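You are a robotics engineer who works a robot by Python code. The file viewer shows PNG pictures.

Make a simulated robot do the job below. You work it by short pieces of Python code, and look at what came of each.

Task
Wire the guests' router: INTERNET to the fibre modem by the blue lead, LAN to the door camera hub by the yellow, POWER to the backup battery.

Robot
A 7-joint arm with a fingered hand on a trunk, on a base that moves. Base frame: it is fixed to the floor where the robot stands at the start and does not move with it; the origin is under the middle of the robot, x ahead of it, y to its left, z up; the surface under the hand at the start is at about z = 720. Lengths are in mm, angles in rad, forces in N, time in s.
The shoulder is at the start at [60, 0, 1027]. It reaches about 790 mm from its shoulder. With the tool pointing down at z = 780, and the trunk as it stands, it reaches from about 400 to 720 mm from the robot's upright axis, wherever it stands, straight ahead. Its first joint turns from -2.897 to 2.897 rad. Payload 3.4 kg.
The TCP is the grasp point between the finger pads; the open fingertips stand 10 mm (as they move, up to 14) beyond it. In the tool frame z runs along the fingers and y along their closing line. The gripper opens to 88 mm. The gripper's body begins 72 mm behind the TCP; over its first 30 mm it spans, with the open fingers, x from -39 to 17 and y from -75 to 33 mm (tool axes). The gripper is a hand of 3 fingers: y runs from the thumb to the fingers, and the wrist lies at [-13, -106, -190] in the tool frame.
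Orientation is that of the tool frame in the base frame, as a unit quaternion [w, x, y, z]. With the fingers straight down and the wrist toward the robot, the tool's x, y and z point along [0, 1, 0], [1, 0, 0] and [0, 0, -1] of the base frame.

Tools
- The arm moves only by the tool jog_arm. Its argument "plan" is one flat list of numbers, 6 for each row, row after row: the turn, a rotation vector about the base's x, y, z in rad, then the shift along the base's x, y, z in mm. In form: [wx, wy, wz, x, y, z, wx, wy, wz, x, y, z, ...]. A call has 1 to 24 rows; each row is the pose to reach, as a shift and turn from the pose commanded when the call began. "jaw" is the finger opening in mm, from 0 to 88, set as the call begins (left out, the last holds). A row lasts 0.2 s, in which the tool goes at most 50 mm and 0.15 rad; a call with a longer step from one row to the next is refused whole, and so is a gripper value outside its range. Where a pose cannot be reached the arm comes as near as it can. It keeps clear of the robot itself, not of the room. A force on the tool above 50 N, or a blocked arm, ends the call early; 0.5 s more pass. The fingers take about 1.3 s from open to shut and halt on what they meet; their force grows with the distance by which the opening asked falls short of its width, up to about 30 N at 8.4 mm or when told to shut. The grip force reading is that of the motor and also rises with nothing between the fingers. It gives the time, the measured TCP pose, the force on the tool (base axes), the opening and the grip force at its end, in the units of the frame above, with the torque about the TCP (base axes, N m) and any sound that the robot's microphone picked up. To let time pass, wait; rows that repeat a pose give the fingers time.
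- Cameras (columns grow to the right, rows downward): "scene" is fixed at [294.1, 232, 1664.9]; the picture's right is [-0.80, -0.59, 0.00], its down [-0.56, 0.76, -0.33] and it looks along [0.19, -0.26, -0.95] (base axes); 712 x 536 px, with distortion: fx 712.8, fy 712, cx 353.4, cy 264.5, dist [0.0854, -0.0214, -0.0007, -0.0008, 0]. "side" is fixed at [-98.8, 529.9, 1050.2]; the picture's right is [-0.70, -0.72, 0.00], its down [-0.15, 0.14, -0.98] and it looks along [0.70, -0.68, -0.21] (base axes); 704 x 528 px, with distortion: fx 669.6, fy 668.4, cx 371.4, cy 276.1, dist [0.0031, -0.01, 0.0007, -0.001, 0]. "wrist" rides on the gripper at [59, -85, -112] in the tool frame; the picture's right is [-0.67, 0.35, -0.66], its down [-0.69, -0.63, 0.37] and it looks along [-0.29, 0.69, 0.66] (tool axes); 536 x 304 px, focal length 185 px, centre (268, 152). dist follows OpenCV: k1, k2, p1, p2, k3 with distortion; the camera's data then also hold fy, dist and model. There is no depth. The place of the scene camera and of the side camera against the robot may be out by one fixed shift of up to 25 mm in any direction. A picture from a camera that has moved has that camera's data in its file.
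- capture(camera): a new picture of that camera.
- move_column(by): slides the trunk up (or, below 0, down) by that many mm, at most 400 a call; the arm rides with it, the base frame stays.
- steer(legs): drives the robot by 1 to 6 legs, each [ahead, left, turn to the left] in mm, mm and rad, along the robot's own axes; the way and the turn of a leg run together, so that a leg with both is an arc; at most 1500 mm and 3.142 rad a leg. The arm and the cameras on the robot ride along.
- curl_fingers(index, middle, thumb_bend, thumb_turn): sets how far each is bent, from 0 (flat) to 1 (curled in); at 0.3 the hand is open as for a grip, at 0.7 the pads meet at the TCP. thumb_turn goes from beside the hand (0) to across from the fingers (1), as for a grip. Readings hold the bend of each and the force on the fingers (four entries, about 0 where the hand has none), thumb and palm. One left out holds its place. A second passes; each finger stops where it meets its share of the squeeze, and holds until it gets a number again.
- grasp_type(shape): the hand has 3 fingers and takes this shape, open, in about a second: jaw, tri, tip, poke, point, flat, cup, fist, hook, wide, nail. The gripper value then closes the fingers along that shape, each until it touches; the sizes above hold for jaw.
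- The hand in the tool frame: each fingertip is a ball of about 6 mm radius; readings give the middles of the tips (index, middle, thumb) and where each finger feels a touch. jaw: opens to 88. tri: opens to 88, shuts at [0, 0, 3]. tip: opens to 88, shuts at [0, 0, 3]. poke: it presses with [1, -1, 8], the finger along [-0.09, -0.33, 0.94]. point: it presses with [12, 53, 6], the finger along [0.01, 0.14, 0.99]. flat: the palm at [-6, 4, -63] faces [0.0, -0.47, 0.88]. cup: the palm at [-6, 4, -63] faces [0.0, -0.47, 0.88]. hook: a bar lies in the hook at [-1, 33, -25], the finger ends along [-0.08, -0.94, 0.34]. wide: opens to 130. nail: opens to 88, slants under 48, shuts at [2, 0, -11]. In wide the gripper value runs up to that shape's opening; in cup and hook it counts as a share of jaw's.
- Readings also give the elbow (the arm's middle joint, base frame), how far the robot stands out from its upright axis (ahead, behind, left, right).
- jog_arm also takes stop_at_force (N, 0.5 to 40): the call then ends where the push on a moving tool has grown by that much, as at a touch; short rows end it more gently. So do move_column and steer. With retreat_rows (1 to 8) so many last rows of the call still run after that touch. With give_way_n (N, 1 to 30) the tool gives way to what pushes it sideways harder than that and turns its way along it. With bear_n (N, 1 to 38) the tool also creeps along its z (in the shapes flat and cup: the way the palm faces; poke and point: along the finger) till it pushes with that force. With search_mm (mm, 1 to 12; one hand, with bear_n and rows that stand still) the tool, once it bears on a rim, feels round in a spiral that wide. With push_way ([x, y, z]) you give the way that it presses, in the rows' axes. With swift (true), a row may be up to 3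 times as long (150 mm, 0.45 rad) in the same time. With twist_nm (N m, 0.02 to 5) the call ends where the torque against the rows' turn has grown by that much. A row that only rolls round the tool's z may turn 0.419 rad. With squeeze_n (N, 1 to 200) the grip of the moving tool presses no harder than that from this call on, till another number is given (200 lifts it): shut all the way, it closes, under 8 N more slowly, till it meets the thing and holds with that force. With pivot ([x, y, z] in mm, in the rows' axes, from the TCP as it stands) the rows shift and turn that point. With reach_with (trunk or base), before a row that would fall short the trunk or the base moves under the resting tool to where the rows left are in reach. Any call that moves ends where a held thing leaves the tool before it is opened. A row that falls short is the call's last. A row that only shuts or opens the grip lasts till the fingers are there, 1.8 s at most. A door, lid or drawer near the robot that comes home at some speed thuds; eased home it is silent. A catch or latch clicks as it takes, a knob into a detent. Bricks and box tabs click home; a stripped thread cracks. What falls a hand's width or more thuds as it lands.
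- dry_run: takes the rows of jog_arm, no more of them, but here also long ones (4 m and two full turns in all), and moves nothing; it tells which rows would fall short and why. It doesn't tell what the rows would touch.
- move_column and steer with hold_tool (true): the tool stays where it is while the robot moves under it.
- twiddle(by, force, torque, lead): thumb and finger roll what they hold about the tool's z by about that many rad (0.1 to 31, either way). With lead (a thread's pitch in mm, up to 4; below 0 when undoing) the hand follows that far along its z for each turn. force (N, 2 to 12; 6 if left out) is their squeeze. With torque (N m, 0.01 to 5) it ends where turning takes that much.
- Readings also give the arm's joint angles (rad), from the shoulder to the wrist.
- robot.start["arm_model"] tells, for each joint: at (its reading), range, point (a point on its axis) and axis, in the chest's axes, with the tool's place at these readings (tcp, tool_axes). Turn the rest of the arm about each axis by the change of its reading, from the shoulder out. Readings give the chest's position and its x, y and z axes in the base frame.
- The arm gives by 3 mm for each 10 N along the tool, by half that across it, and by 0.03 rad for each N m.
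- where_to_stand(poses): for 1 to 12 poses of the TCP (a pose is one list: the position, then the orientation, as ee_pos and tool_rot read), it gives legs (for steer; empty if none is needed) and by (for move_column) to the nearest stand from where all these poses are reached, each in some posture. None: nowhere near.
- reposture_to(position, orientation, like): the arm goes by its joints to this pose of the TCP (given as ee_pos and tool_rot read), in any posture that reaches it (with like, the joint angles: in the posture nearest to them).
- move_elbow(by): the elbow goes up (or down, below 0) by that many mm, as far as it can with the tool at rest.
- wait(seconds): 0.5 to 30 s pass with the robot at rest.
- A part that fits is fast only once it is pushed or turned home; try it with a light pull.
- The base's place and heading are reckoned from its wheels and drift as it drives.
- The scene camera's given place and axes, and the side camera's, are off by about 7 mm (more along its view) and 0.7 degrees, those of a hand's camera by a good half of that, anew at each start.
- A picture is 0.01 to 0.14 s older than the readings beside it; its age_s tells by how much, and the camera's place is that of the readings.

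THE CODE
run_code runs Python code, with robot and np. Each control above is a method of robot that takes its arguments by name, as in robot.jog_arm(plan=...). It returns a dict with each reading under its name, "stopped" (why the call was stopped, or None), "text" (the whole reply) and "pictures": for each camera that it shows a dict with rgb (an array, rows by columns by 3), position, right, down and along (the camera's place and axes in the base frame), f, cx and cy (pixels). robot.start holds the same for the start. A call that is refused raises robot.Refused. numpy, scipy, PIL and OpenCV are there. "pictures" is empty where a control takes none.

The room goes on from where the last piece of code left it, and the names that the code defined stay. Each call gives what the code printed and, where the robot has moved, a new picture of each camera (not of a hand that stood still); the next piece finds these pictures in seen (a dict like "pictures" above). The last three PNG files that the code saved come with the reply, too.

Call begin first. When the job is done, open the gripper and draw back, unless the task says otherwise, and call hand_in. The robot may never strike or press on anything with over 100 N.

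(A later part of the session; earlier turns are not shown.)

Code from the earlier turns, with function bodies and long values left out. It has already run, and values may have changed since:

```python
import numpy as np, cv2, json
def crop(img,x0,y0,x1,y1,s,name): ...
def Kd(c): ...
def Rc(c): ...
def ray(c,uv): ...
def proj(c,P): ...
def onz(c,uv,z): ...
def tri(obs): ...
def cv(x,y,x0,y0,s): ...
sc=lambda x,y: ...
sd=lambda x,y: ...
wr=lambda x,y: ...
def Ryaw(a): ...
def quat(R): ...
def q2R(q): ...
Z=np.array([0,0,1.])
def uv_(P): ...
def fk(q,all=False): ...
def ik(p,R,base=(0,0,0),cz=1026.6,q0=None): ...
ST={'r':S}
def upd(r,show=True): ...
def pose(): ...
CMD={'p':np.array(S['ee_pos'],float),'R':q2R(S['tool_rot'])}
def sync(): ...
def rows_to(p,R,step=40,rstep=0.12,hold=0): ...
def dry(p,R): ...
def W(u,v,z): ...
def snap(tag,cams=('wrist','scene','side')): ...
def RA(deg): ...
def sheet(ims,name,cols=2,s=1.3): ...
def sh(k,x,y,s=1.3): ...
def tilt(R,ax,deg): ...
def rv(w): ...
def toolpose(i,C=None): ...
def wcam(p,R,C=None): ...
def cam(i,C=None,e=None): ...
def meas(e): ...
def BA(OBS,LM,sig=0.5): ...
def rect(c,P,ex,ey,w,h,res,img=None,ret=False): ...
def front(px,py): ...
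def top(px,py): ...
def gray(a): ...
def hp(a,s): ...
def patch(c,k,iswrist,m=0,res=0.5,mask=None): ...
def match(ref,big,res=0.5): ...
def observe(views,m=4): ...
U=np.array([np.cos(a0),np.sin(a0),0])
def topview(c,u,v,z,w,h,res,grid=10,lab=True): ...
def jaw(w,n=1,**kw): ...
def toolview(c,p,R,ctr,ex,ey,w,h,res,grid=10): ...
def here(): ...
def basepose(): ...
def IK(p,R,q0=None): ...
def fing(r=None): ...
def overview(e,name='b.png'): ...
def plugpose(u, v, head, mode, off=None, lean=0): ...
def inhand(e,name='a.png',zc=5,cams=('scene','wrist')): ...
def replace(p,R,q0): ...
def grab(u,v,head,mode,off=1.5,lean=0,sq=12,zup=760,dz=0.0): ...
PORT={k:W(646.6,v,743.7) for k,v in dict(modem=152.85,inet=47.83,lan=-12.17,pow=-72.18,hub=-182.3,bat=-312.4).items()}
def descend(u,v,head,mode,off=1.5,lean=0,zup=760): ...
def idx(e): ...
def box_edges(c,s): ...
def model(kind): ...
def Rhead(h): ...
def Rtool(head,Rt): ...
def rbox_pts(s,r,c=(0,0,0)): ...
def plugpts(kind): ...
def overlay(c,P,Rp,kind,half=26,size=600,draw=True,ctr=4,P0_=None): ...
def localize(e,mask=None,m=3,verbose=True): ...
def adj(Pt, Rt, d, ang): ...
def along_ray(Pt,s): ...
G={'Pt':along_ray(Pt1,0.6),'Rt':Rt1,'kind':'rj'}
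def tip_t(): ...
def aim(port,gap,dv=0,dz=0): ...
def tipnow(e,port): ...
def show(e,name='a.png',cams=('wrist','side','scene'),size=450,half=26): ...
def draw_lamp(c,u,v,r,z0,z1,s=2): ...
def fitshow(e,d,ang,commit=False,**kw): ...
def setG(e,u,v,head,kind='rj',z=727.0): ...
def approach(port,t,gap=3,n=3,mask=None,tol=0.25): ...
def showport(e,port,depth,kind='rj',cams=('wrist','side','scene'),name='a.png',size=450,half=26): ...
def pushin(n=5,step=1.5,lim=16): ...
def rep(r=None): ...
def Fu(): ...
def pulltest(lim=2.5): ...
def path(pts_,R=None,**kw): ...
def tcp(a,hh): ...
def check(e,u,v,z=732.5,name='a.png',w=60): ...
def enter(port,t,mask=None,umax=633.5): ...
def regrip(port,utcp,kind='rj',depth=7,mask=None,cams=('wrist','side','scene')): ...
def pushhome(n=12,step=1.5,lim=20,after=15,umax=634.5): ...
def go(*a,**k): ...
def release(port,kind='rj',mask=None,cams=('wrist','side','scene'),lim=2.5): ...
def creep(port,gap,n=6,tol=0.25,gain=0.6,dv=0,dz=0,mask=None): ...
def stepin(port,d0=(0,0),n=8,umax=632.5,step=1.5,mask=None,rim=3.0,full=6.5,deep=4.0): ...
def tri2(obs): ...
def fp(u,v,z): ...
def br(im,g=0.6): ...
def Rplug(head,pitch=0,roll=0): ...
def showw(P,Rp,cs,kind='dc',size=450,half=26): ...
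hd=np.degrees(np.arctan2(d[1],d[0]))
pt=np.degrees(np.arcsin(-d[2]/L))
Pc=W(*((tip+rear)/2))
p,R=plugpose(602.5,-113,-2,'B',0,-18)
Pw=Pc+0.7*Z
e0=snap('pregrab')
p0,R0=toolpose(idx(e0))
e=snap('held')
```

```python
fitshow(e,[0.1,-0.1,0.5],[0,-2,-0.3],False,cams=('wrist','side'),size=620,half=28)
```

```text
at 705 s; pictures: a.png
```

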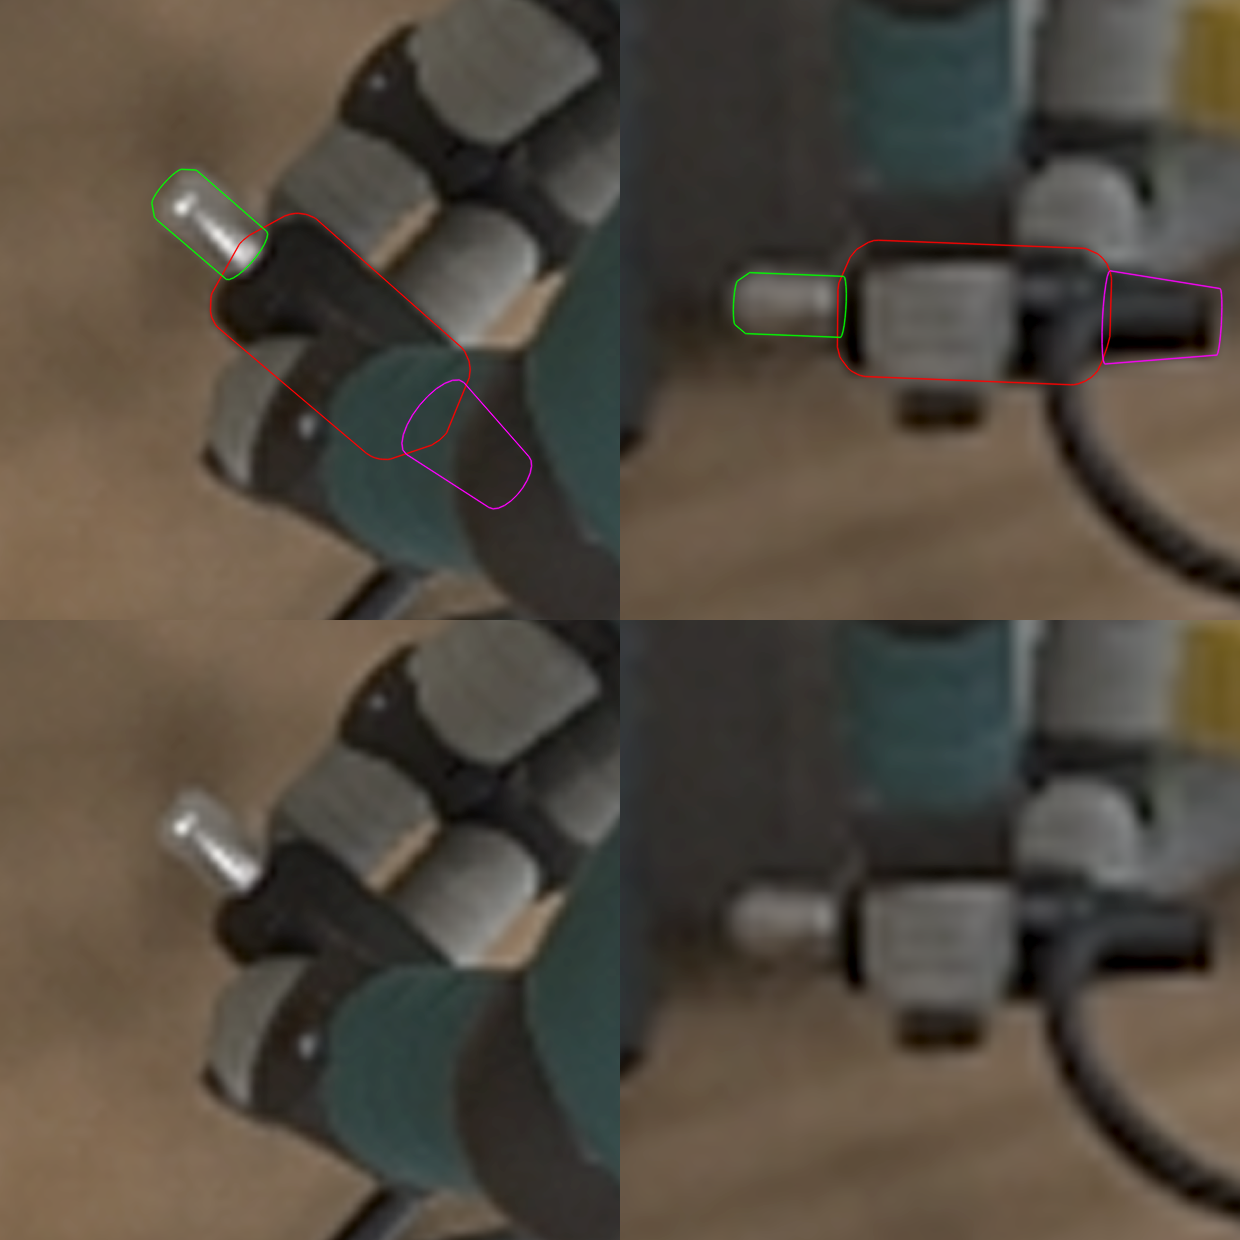

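```python
G['Pt'],G['Rt']=adj(G['Pt'],G['Rt'],[0.0,-0.15,0.6],[0,-2,-0.5]);print(G,tip_t())
p,R=aim('pow',24);print(uv_(p),uv_(R[:,2]))
go(p+4*Z-6*U,R,step=6,rstep=0.06,show=False,stop_at_force=4)
go(p,R,step=4,hold=3,stop_at_force=4);fing()
e=snap('pre');localize(e);t=tipnow(e,'pow');show(e,cams=('wrist','side'),size=620)
```

```text
{'Pt': array([-1.99, -0.19,  2.37]), 'Rt': array([[ 1.  ,  0.01,  0.06],
       [ 0.01, -1.  ,  0.  ],
       [ 0.06, -0.  , -1.  ]]), 'kind': 'dc'} [19.48  0.03  3.6 ]
[602.95 -72.35 746.18] [ 0.06 -0.   -1.  ]
t 708.7 uvz [604.38 -74.29 747.4 ] F [-0.09 -0.26  0.18] w 7.5 gf 6.8
   tips [[5.2, 10.2, 2.8], [-9.3, 9.1, 3.7], [0.7, -10.4, 1.6]] ff [4.6, 2.7, 0.0, 0.0, 7.3, 0.1] touch [[5.5, 6.5, 3.2], [-9.7, 5.9, 3.5], [-0.4, -6.0, 2.9]]
loc ['r3', 'h1'] d [ 0.29 -0.27 -0.65] [ 0.9   0.19 -0.51] res 0.037983069189564844
tip-port uvz [-23.53  -1.17   0.39] rpy deg [ 0.23 -0.29  0.28]
at 709 s; pictures: scene, wrist, side, a.png
```

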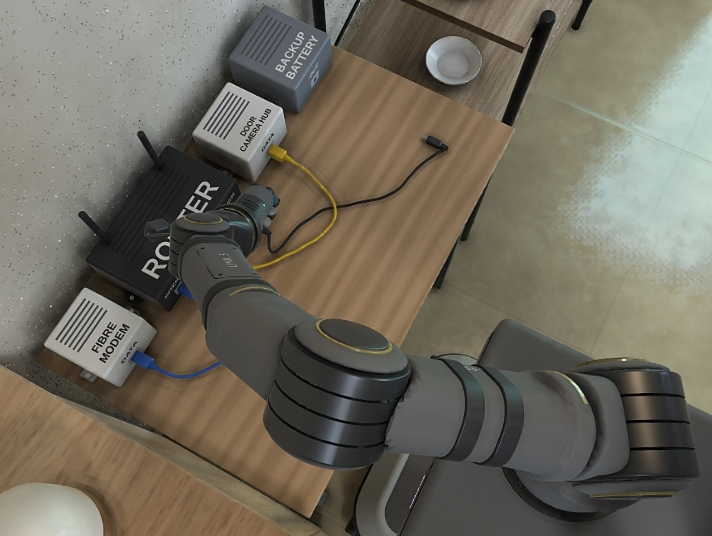

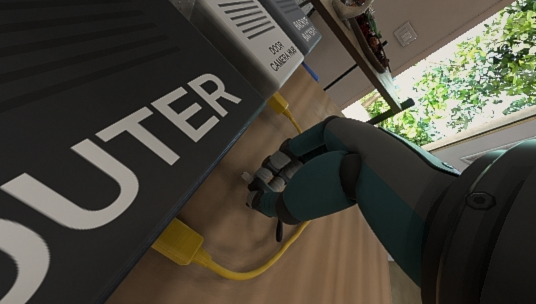

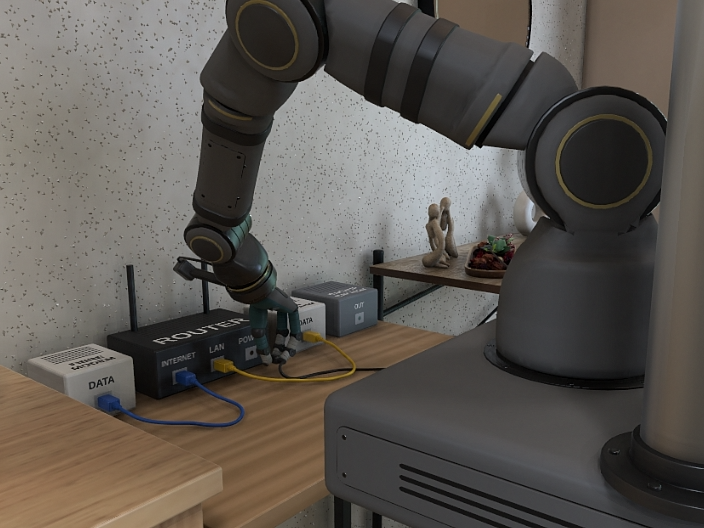

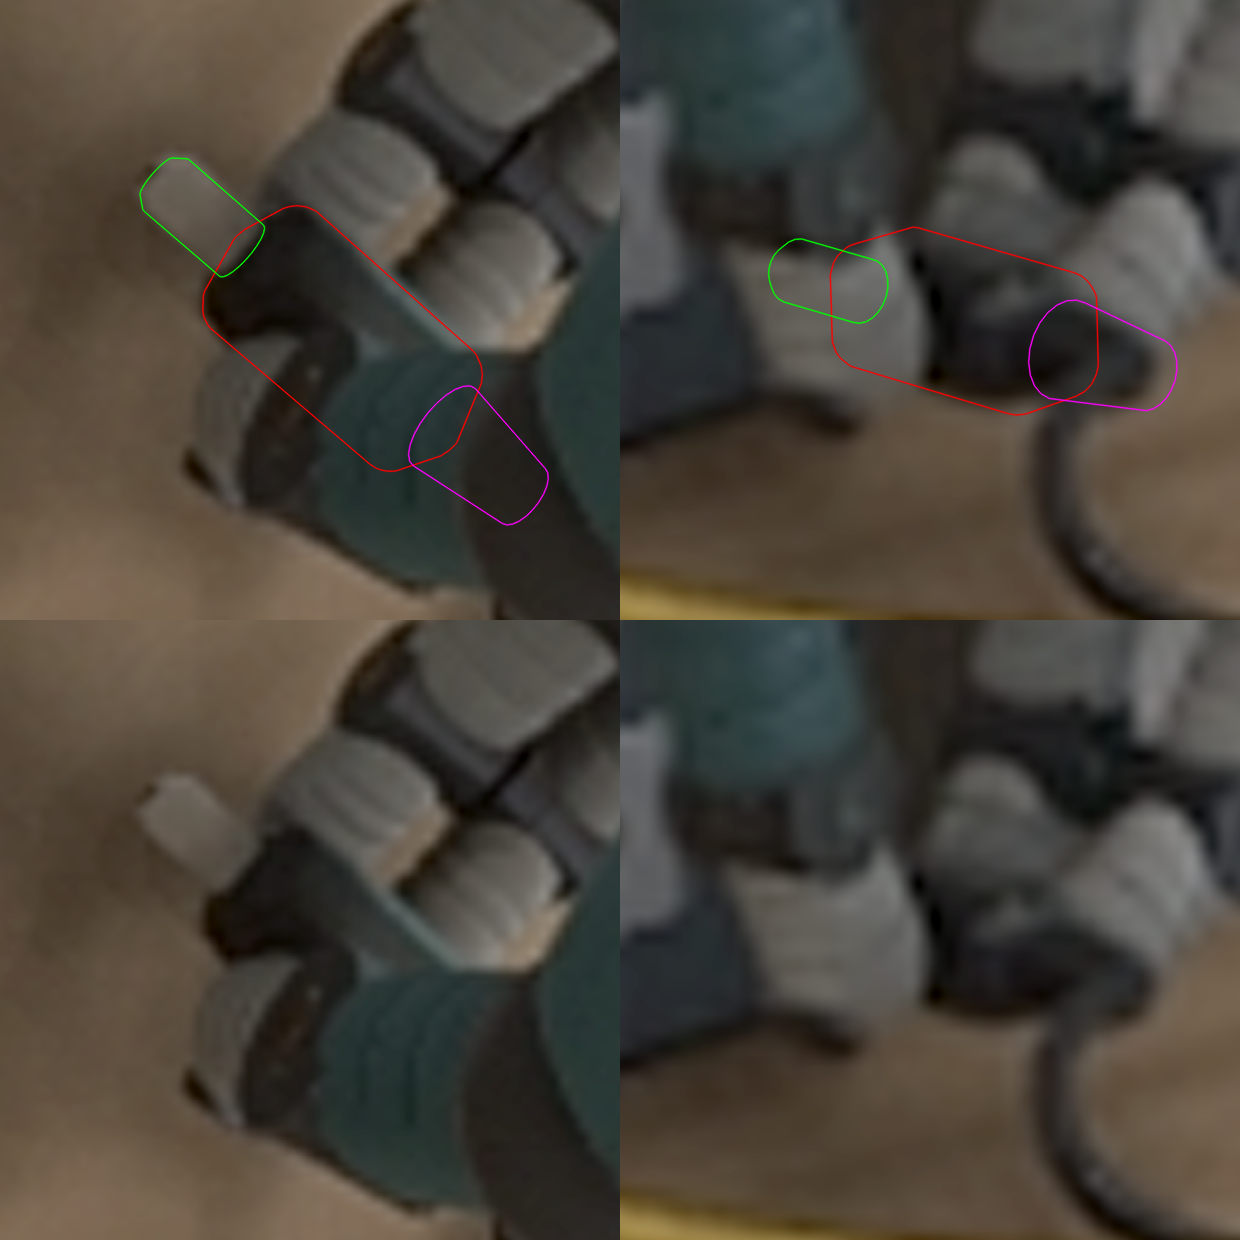

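```python
G['Pt'],G['Rt']=adj(G['Pt'],G['Rt'],[0.1,-0.15,0.05],[0,0,0])
t=creep('pow',2.5,n=7,tol=0.3)
if abs(t[1])<0.5 and abs(t[2])<0.5 and not ST['r']['stopped']:
    e,t=stepin('pow',(0,0),n=8,umax=633.5,rim=2.5,full=5,deep=3)
else:
    e=snap('pre');localize(e);t=tipnow(e,'pow');show(e,cams=('wrist','side'),size=620)
```

```text
tip-port uvz [-23.43  -1.32   0.44] rpy deg [ 0.23 -0.29  0.28]
   cmd-meas [-1.43  1.94 -1.22]
tip-port uvz [-3.37 -0.04 -1.7 ] rpy deg [ 0.21 -0.26  0.26]
   cmd-meas [-0.24  0.01  1.12]
tip-port uvz [-2.75 -0.36  0.07] rpy deg [ 0.21 -0.35  0.27]
   cmd-meas [-1.36  0.68  1.24]
tip-port uvz [-2.79 -0.33 -0.02] rpy deg [ 0.21 -0.35  0.27]
   cmd-meas [-1.36  0.9   1.3 ]
tip-port uvz [-2.76  0.23 -0.39] rpy deg [ 0.2  -0.35  0.27]
   cmd-meas [-1.33  0.59  1.61]
tip-port uvz [-2.77  0.17 -0.37] rpy deg [ 0.21 -0.35  0.27]
   cmd-meas [-1.33  0.45  1.84]
tip-port uvz [-2.78  0.16 -0.37] rpy deg [ 0.21 -0.35  0.26]
   cmd-meas [-1.33  0.35  2.06]
tip-port uvz [-2.25 -0.25  0.31] rpy deg [ 0.21 -0.35  0.25]
  tip [-2.24 -0.15  0.21] F [-0.13  0.17 -0.14]
  tip [-1.28  0.23  1.31] F [ 0.2   0.34 -0.07]
  tip [ 0.33 -0.59  1.21] F [-1.58 -0.38  0.12]
  tip [1.25 0.3  1.91] F [-3.23 -1.04 -0.55]
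   tips [[4.7, 9.1, 3.1], [-8.8, 9.9, 2.0], [0.4, -9.5, 1.8]] ff [5.7, 4.3, 0.0, 0.0, 9.2, 0.1] touch [[5.2, 6.1, 3.7], [-8.1, 6.0, 3.2], [-0.4, -6.4, 2.3]]
loc ['h1'] d [ 0.9   0.11 -0.43] [0.17 0.2  0.39] res 0.020353999477549678
tip-port uvz [2.59 0.65 0.95] rpy deg [ 0.32 -0.28  0.16]
at 720 s; pictures: scene, wrist, side, a.png
```

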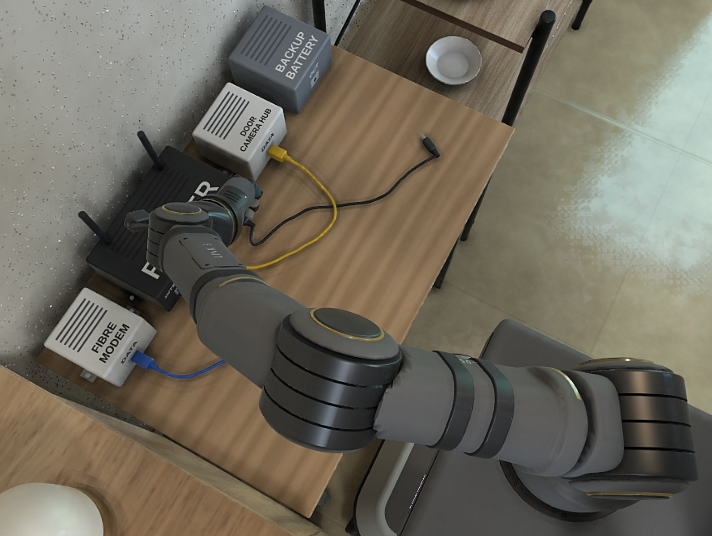

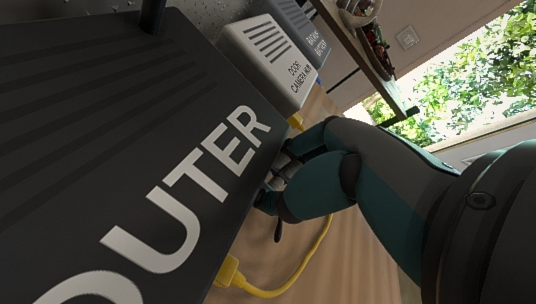

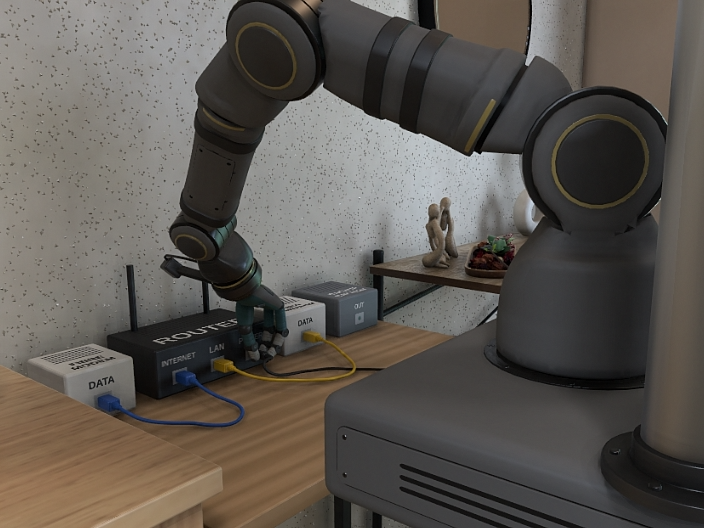

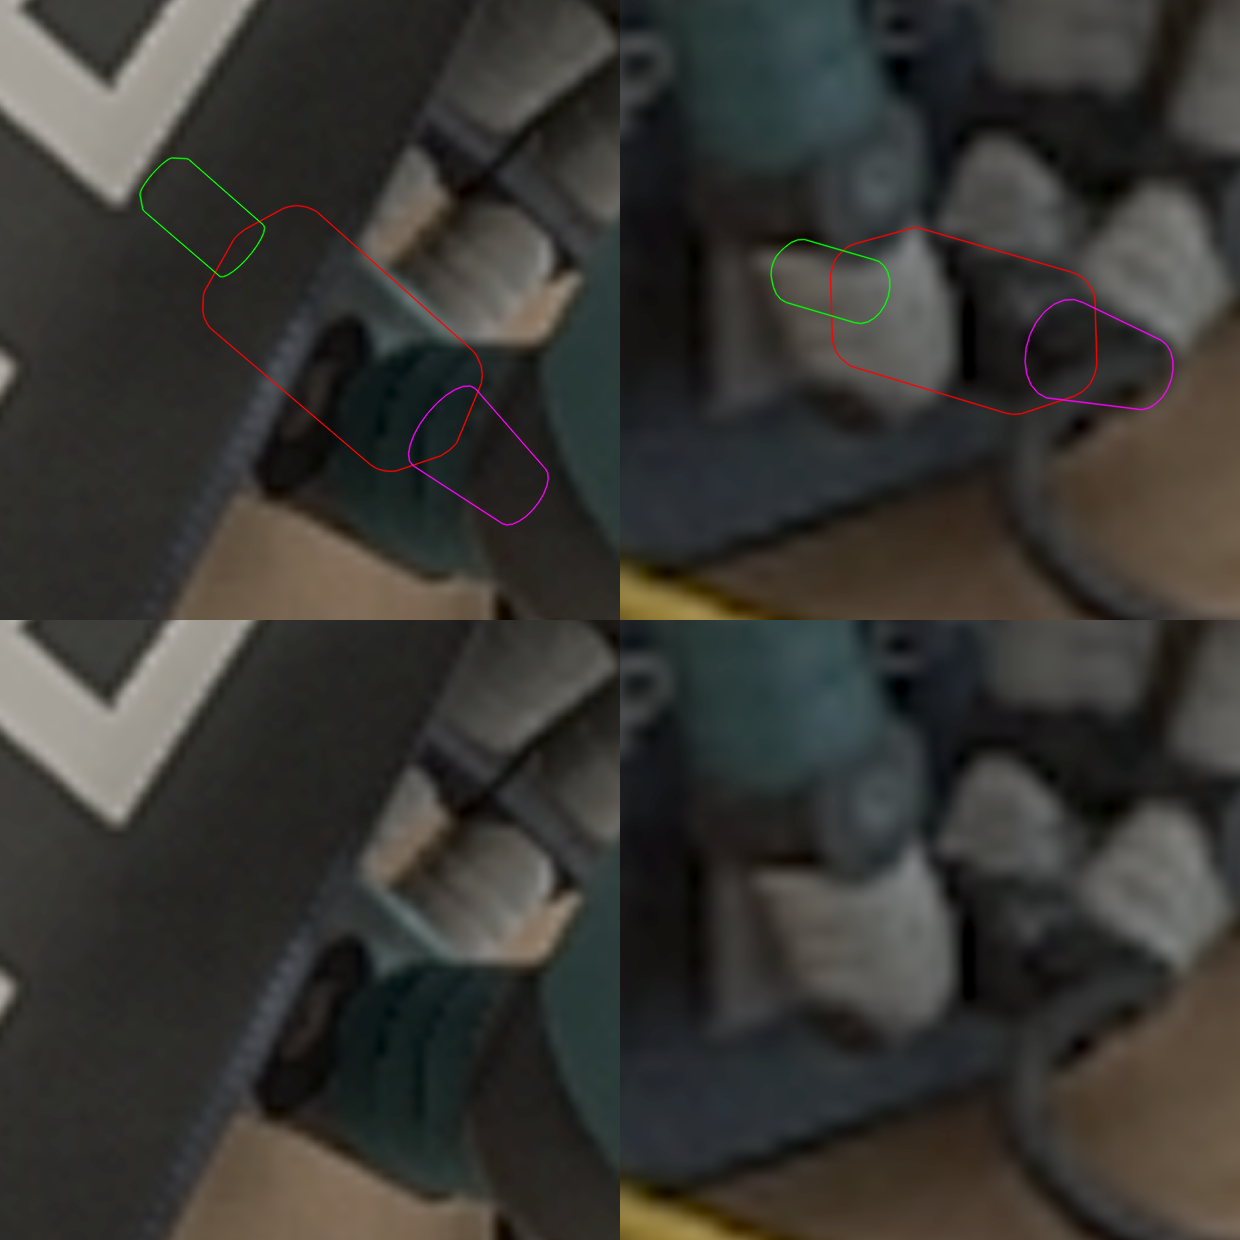

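```python
t0=t.copy();p0=e['p'].copy()
def nudge(du,dv,dz,f=4):
    r=go(CMD['p']+W(du,dv,dz),step=0.75,hold=2,stop_at_force=f,show=False)
    t=t0+uv_(np.array(r['ee_pos'])-p0);F=uv_(np.array(r.get('mean force',r['wrist_force'])));print('  tip',t,'F',F,'cmd-meas',uv_(CMD['p']-np.array(r['ee_pos'])),'u',round(here()[0],1),'SNAP' if 'heard' in r['text'] else '');return t,F
nudge(-0.5,0,-0.7);nudge(0,0,-0.7);nudge(1,0,0);nudge(1,0,0);fing()
```

```text
tip [2.26 1.2  0.75] F [-1.77 -0.74 -0.27] cmd-meas [ 0.46 -0.36 -0.52] u 628.9 
  tip [ 4.27 -0.38 -0.25] F [-1.68 -0.07  0.87] cmd-meas [-1.55  1.21 -0.22] u 630.9 
  tip [ 3.76 -0.41 -0.85] F [-2.99 -0.31  0.4 ] cmd-meas [-0.04  1.25  0.38] u 630.4 
  tip [ 4.17 -0.37 -0.85] F [-4.11 -0.23  0.64] cmd-meas [0.55 1.2  0.38] u 630.8 
   tips [[5.1, 9.4, 2.5], [-10.2, 9.3, 2.5], [0.4, -9.5, 1.8]] ff [6.1, 4.1, 0.1, 0.0, 9.9, 0.0] touch [[4.8, 5.7, 2.4], [-9.3, 5.3, 2.9], [0.3, -6.2, 2.1]]
at 724 s; pictures: scene, wrist, side
```

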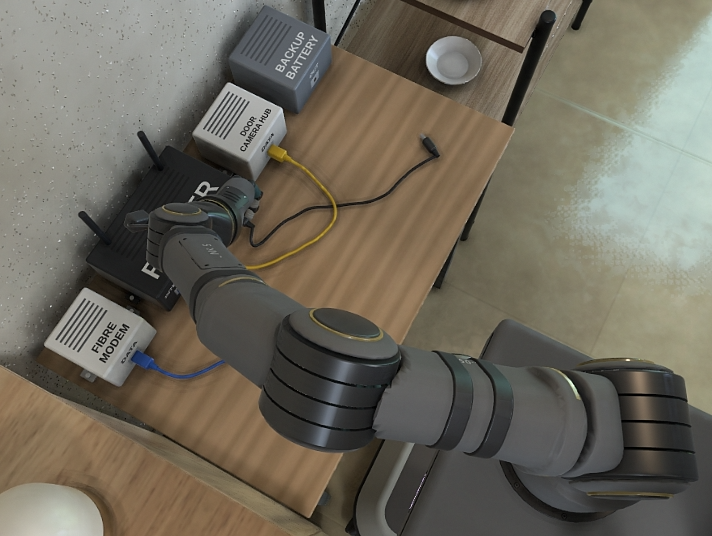

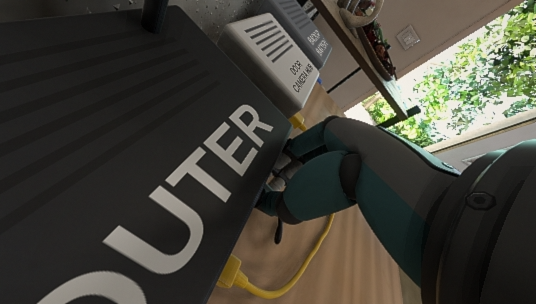

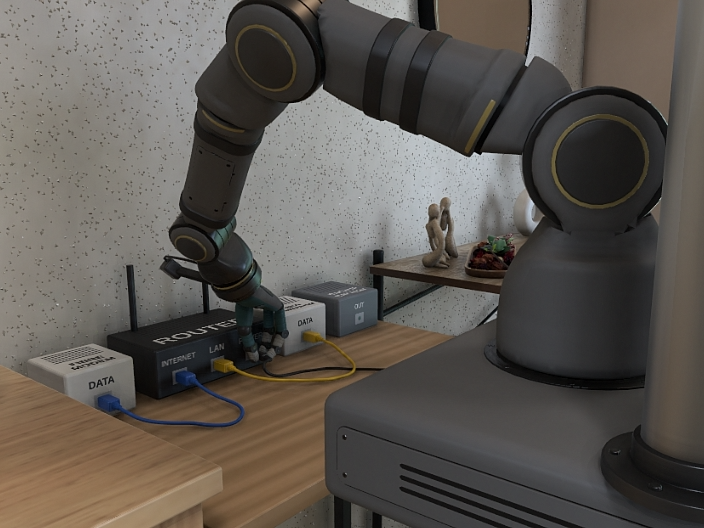

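```python
for k in range(6):
    t,F=nudge(1,0,0.1 if k<3 else 0)
    if -F[0]>6.5 or here()[0]>633.3: break
fing()
e=snap('in');localize(e);t=tipnow(e,'pow');show(e)
```

```text
tip [ 3.17  0.47 -0.35] F [-5.38 -0.74 -0.24] cmd-meas [ 2.55  0.36 -0.02] u 629.8 
  tip [5.56 0.25 0.35] F [-5.04 -0.11 -0.07] cmd-meas [ 1.15  0.58 -0.62] u 632.2 
  tip [ 5.88 -0.39 -0.35] F [-6.68  0.02  0.4 ] cmd-meas [1.84 1.23 0.18] u 632.5 
   tips [[5.5, 8.6, 2.7], [-10.2, 9.3, 2.5], [0.7, -8.9, 2.2]] ff [5.2, 4.1, 0.0, 0.1, 9.1, 0.0] touch [[6.8, 5.0, 2.9], [-10.2, 5.1, 2.8], [0.1, -6.6, 2.3]]
loc ['h1'] d [-0.18  0.17 -0.41] [ 0.15  0.03 -0.06] res 0.008932187054924157
tip-port uvz [ 5.1  -0.01 -0.27] rpy deg [ 0.13 -0.11  0.11]
at 727 s; pictures: scene, wrist, side, a.png
```

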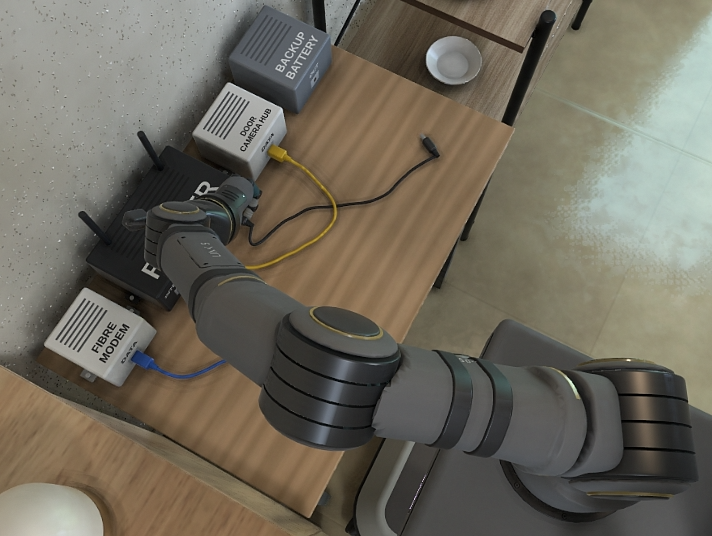

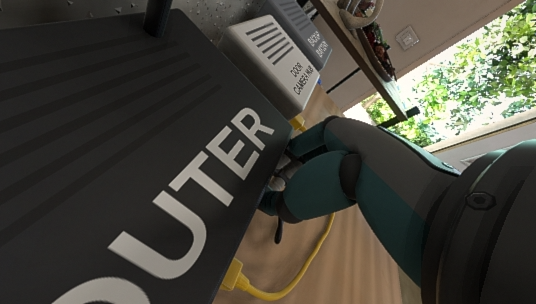

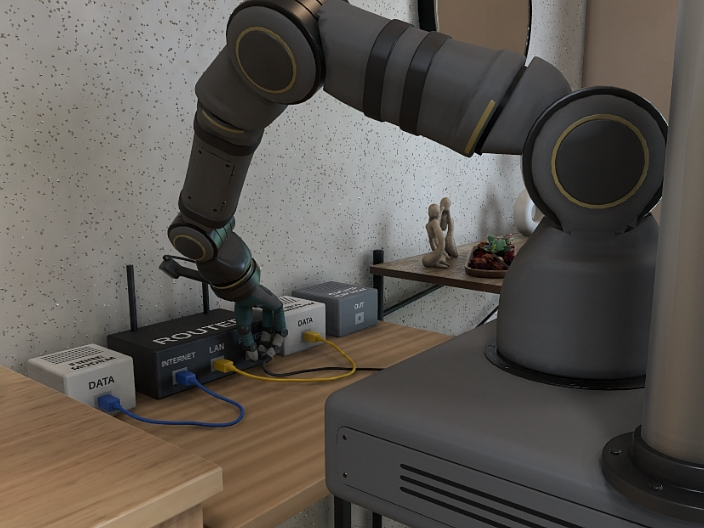

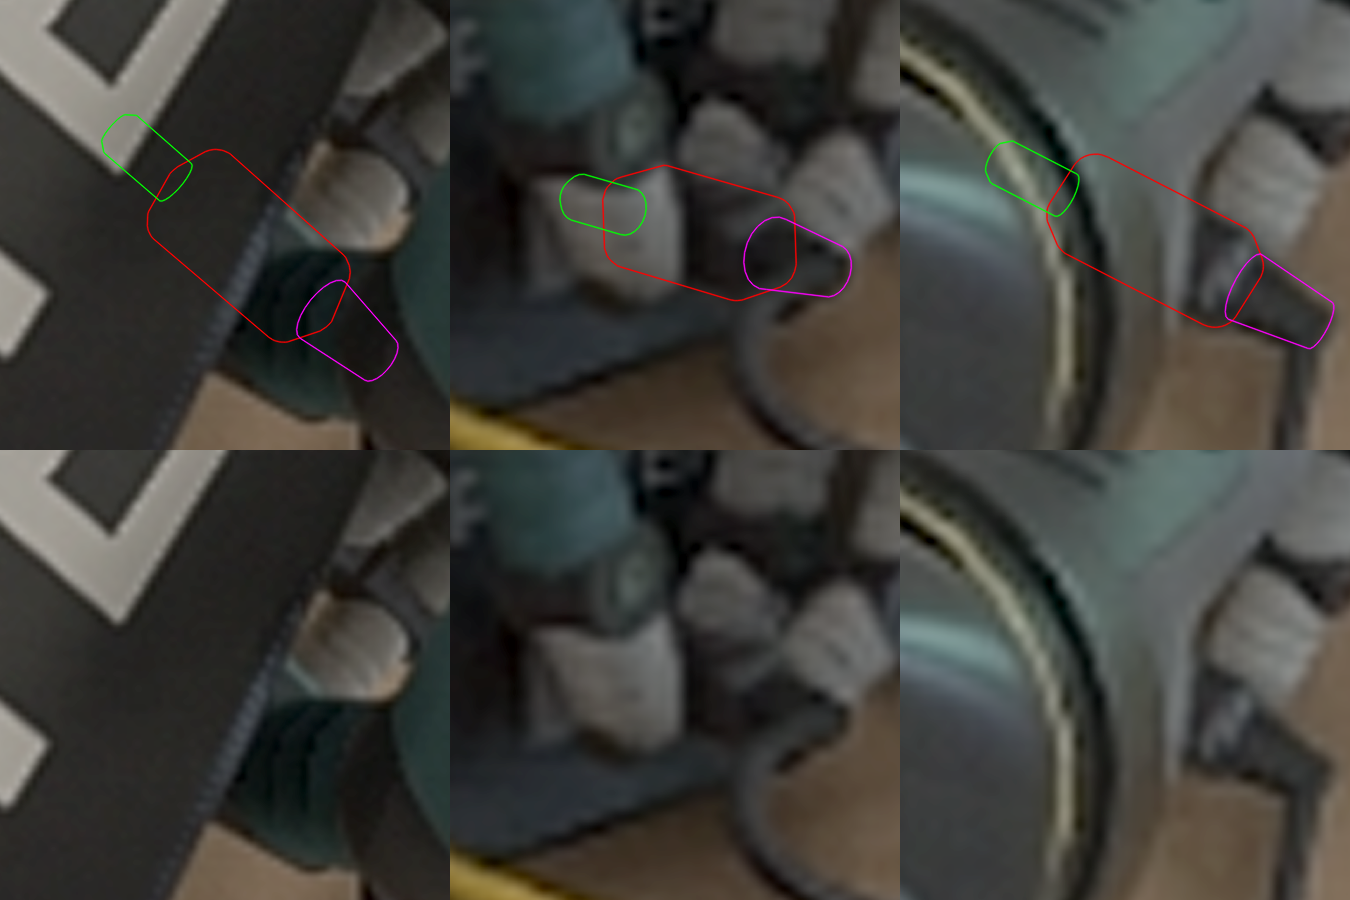

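```python
e=regrip('pow',627.5,kind='dc',depth=4.7)
```

```text
t 732.6 uvz [626.41 -71.77 745.2 ] F [0.02 0.25 0.12] w 18.8 gf 0.0
loc ['h1'] d [ 0.76  0.01 -0.13] [0.05 0.14 0.33] res 0.013496391531703011
tcp-port [-19.22   0.48   1.5 ]
at 733 s; pictures: scene, wrist, side, a.png
```

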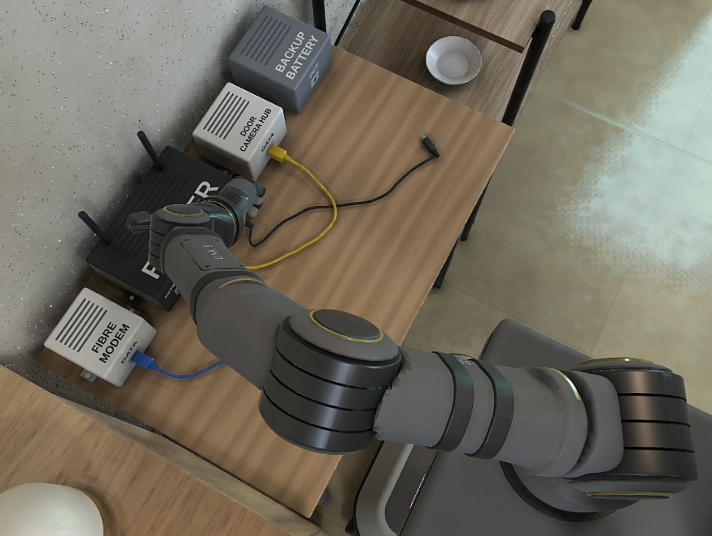

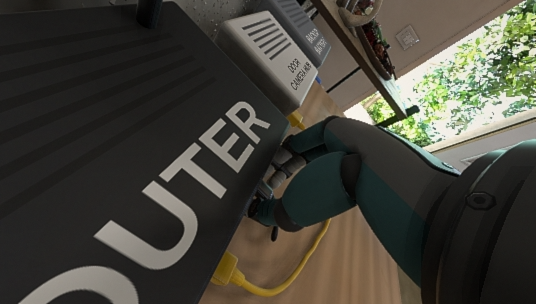

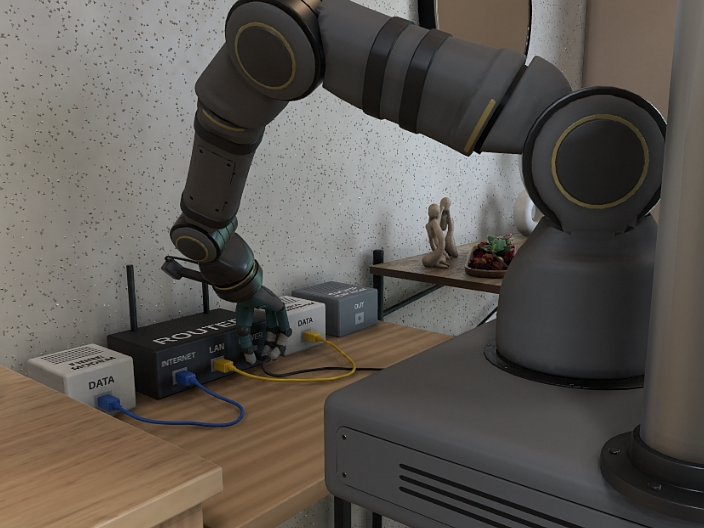

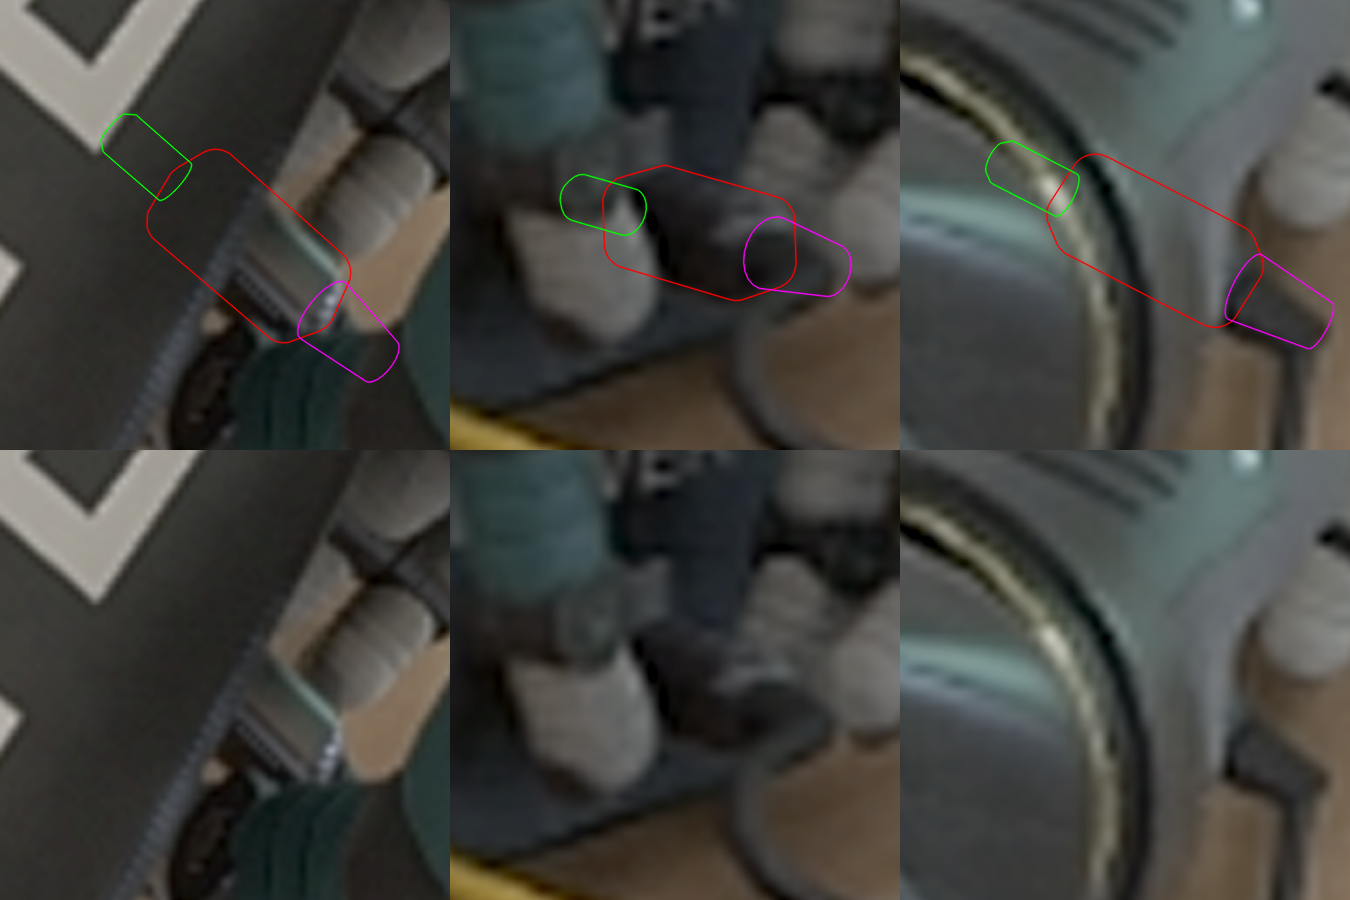

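```python
go(CMD['p']+W(1.0,0,0.6),hold=2)
jaw(0,4,squeeze_n=15);rep();fing()
s=pushhome();print('snapped',s)
```

```text
t 733.3 uvz [628.96 -71.5  746.5 ] F [0.08 0.03 0.51] w 18.8 gf 0.1
t 734.9 uvz [629.26 -71.54 746.5 ] F [-0.19 -0.79 -0.06] w 3.5 gf 15.5
   tips [[4.2, 9.0, 3.7], [-10.6, 8.8, 2.7], [0.1, -9.8, 3.2]] ff [11.5, 4.4, 0.0, 0.0, 15.2, 0.1] touch [[5.2, 5.9, 4.4], [-9.3, 4.9, 3.5], [-0.1, -6.8, 3.5]]
t 735.9 uvz [630.34 -72.49 747.4 ] F [-2.48 -0.67  0.34] w 3.2 gf 15.0
t 736.9 uvz [630.1  -72.06 745.9 ] F [-5.27 -1.17  0.1 ] w 3.2 gf 15.4
t 737.9 uvz [630.19 -72.17 746.2 ] F [-5.49 -1.31  0.17] w 3.3 gf 15.0
t 738.9 uvz [631.75 -73.28 746.6 ] F [-7.46 -1.22 -0.27] w 3.8 gf 14.8
t 739.9 uvz [632.68 -73.11 746.  ] F [-9.32 -0.92  0.03] w 3.8 gf 14.4
t 741.0 uvz [632.27 -73.96 746.4 ] F [-12.77  -1.88   0.36] w 3.5 gf 14.5
t 742.0 uvz [635.04 -74.33 746.8 ] F [-14.73  -1.2    0.3 ] w 3.6 gf 15.1
   tips [[6.8, 8.3, 3.7], [-8.9, 9.1, 2.5], [-0.2, -10.0, 3.1]] ff [16.7, 5.3, 0.0, 0.0, 15.9, 0.0] touch [[7.5, 5.1, 3.5], [-8.9, 6.4, 3.4], [-0.6, -6.9, 2.2]]
snapped False
at 742 s; pictures: scene, wrist, side
```

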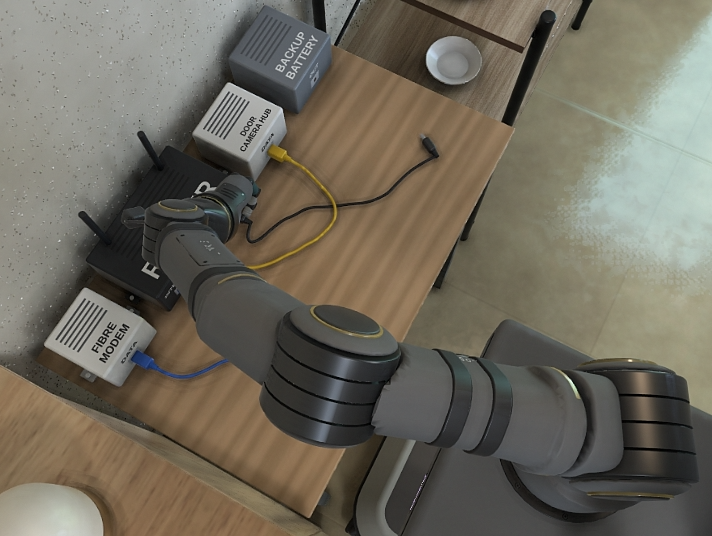

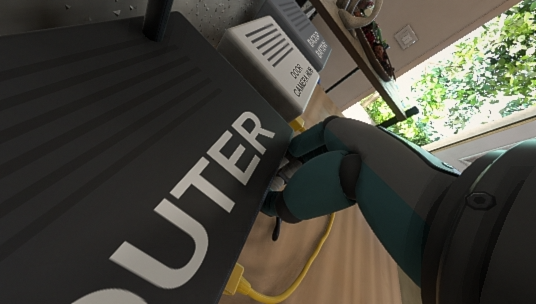

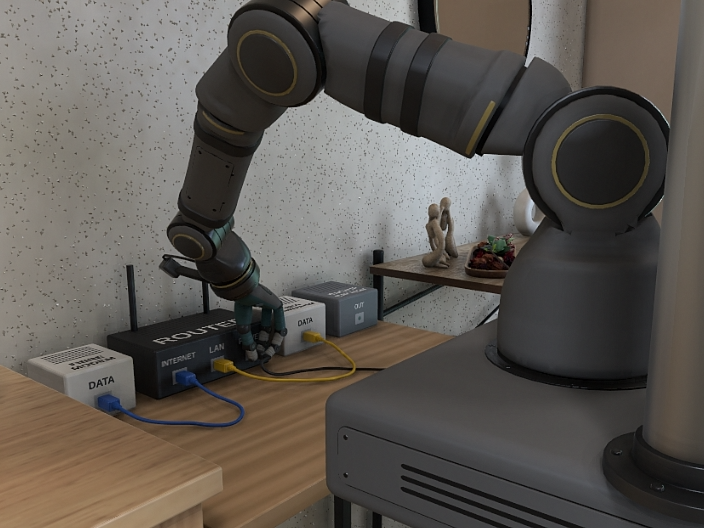

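```python
e=snap('in');localize(e)
for k in range(12):
    go(CMD['p']-(1.5 if Fu()<-3 else 0.8)*U,hold=2,show=False)
    if Fu()>-1: break
rep()
jaw(22,4)
go(CMD['p']-6*U+6*Z,step=3,hold=1,stop_at_force=4,show=False)
go(CMD['p']-15*U+25*Z,step=5,hold=2,stop_at_force=4,show=False)
go(W(585,-125,785),RA(-70),step=10,hold=2,stop_at_force=4)
e=snap('in');localize(e);showport(e,'pow',9.5,'dc',cams=('wrist','side','scene'))
```

```text
loc ['h1'] d [-1.05  0.15 -0.13] [ 0.04 -0.13 -0.39] res 0.01733051628815474
t 746.7 uvz [630.9  -72.87 745.9 ] F [2.48 0.77 0.37] w 3.4 gf 15.1
t 754.4 uvz [ 586.23 -125.84  784.  ] F [-0.07 -0.22 -0.39] w 21.7 gf 0.1
loc ['h1'] d [-0.3  -0.53  0.58] [-0.13 -0.19 -0.24] res 0.018471351281419857
at 754 s; pictures: scene, wrist, side, a.png
```

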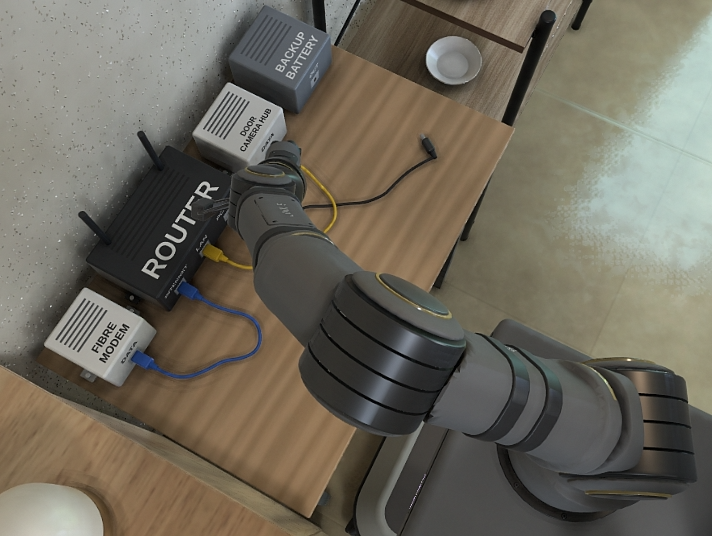

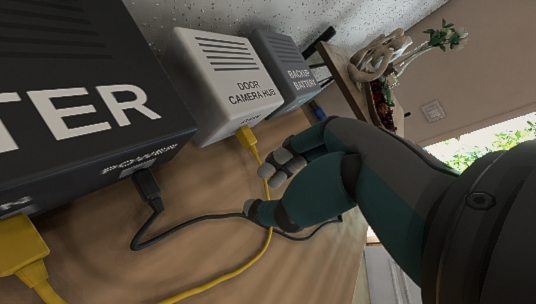

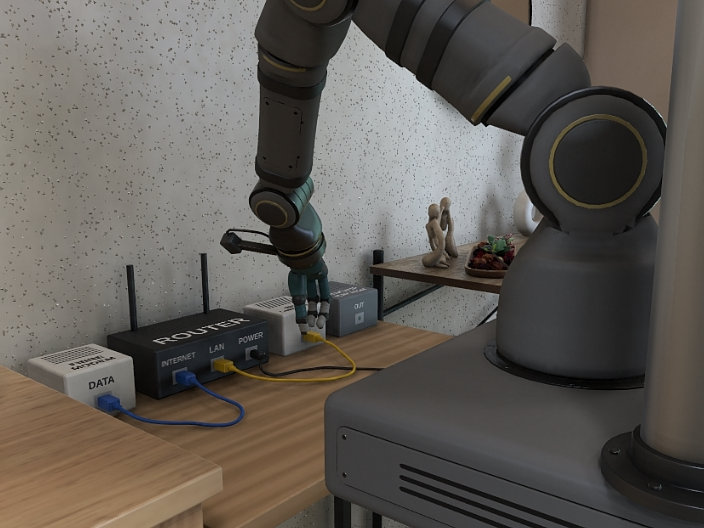

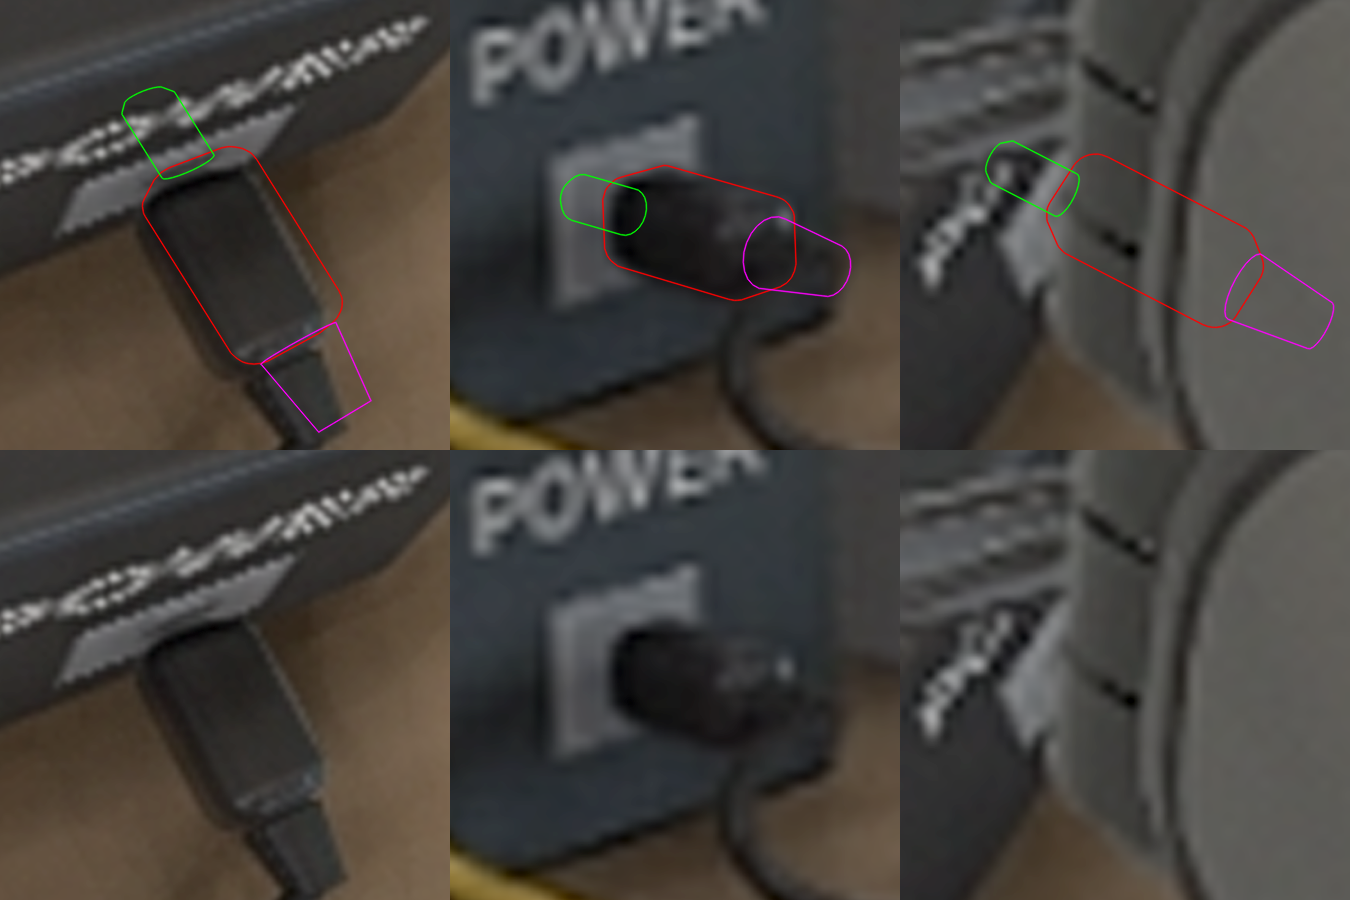

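```python
_,Rb=plugpose(0,0,0,'B',0,5)
go(W(620,-71.5,778),Rb,step=10,rstep=0.08,hold=1,stop_at_force=4,show=False)
go(W(626.5,-71.5,760),Rb,step=5,hold=1,stop_at_force=3,show=False)
go(W(626.5,-71.5,746.3),Rb,step=2,hold=2,stop_at_force=2)
e=snap('in');localize(e);print('tcp-port',uv_(toolpose(idx(e))[0]-PORT['pow']));showport(e,'pow',8.3,'dc')
```

```text
t 760.7 uvz [626.62 -71.69 746.6 ] F [ 0.15 -0.03 -0.29] w 21.7 gf 0.1
loc ['r3', 'h1'] d [ 0.19 -0.6  -0.69] [1.04 0.12 0.48] res 0.05437272915861513
tcp-port [-20.12  -0.04   2.04]
at 761 s; pictures: scene, wrist, side, a.png
```

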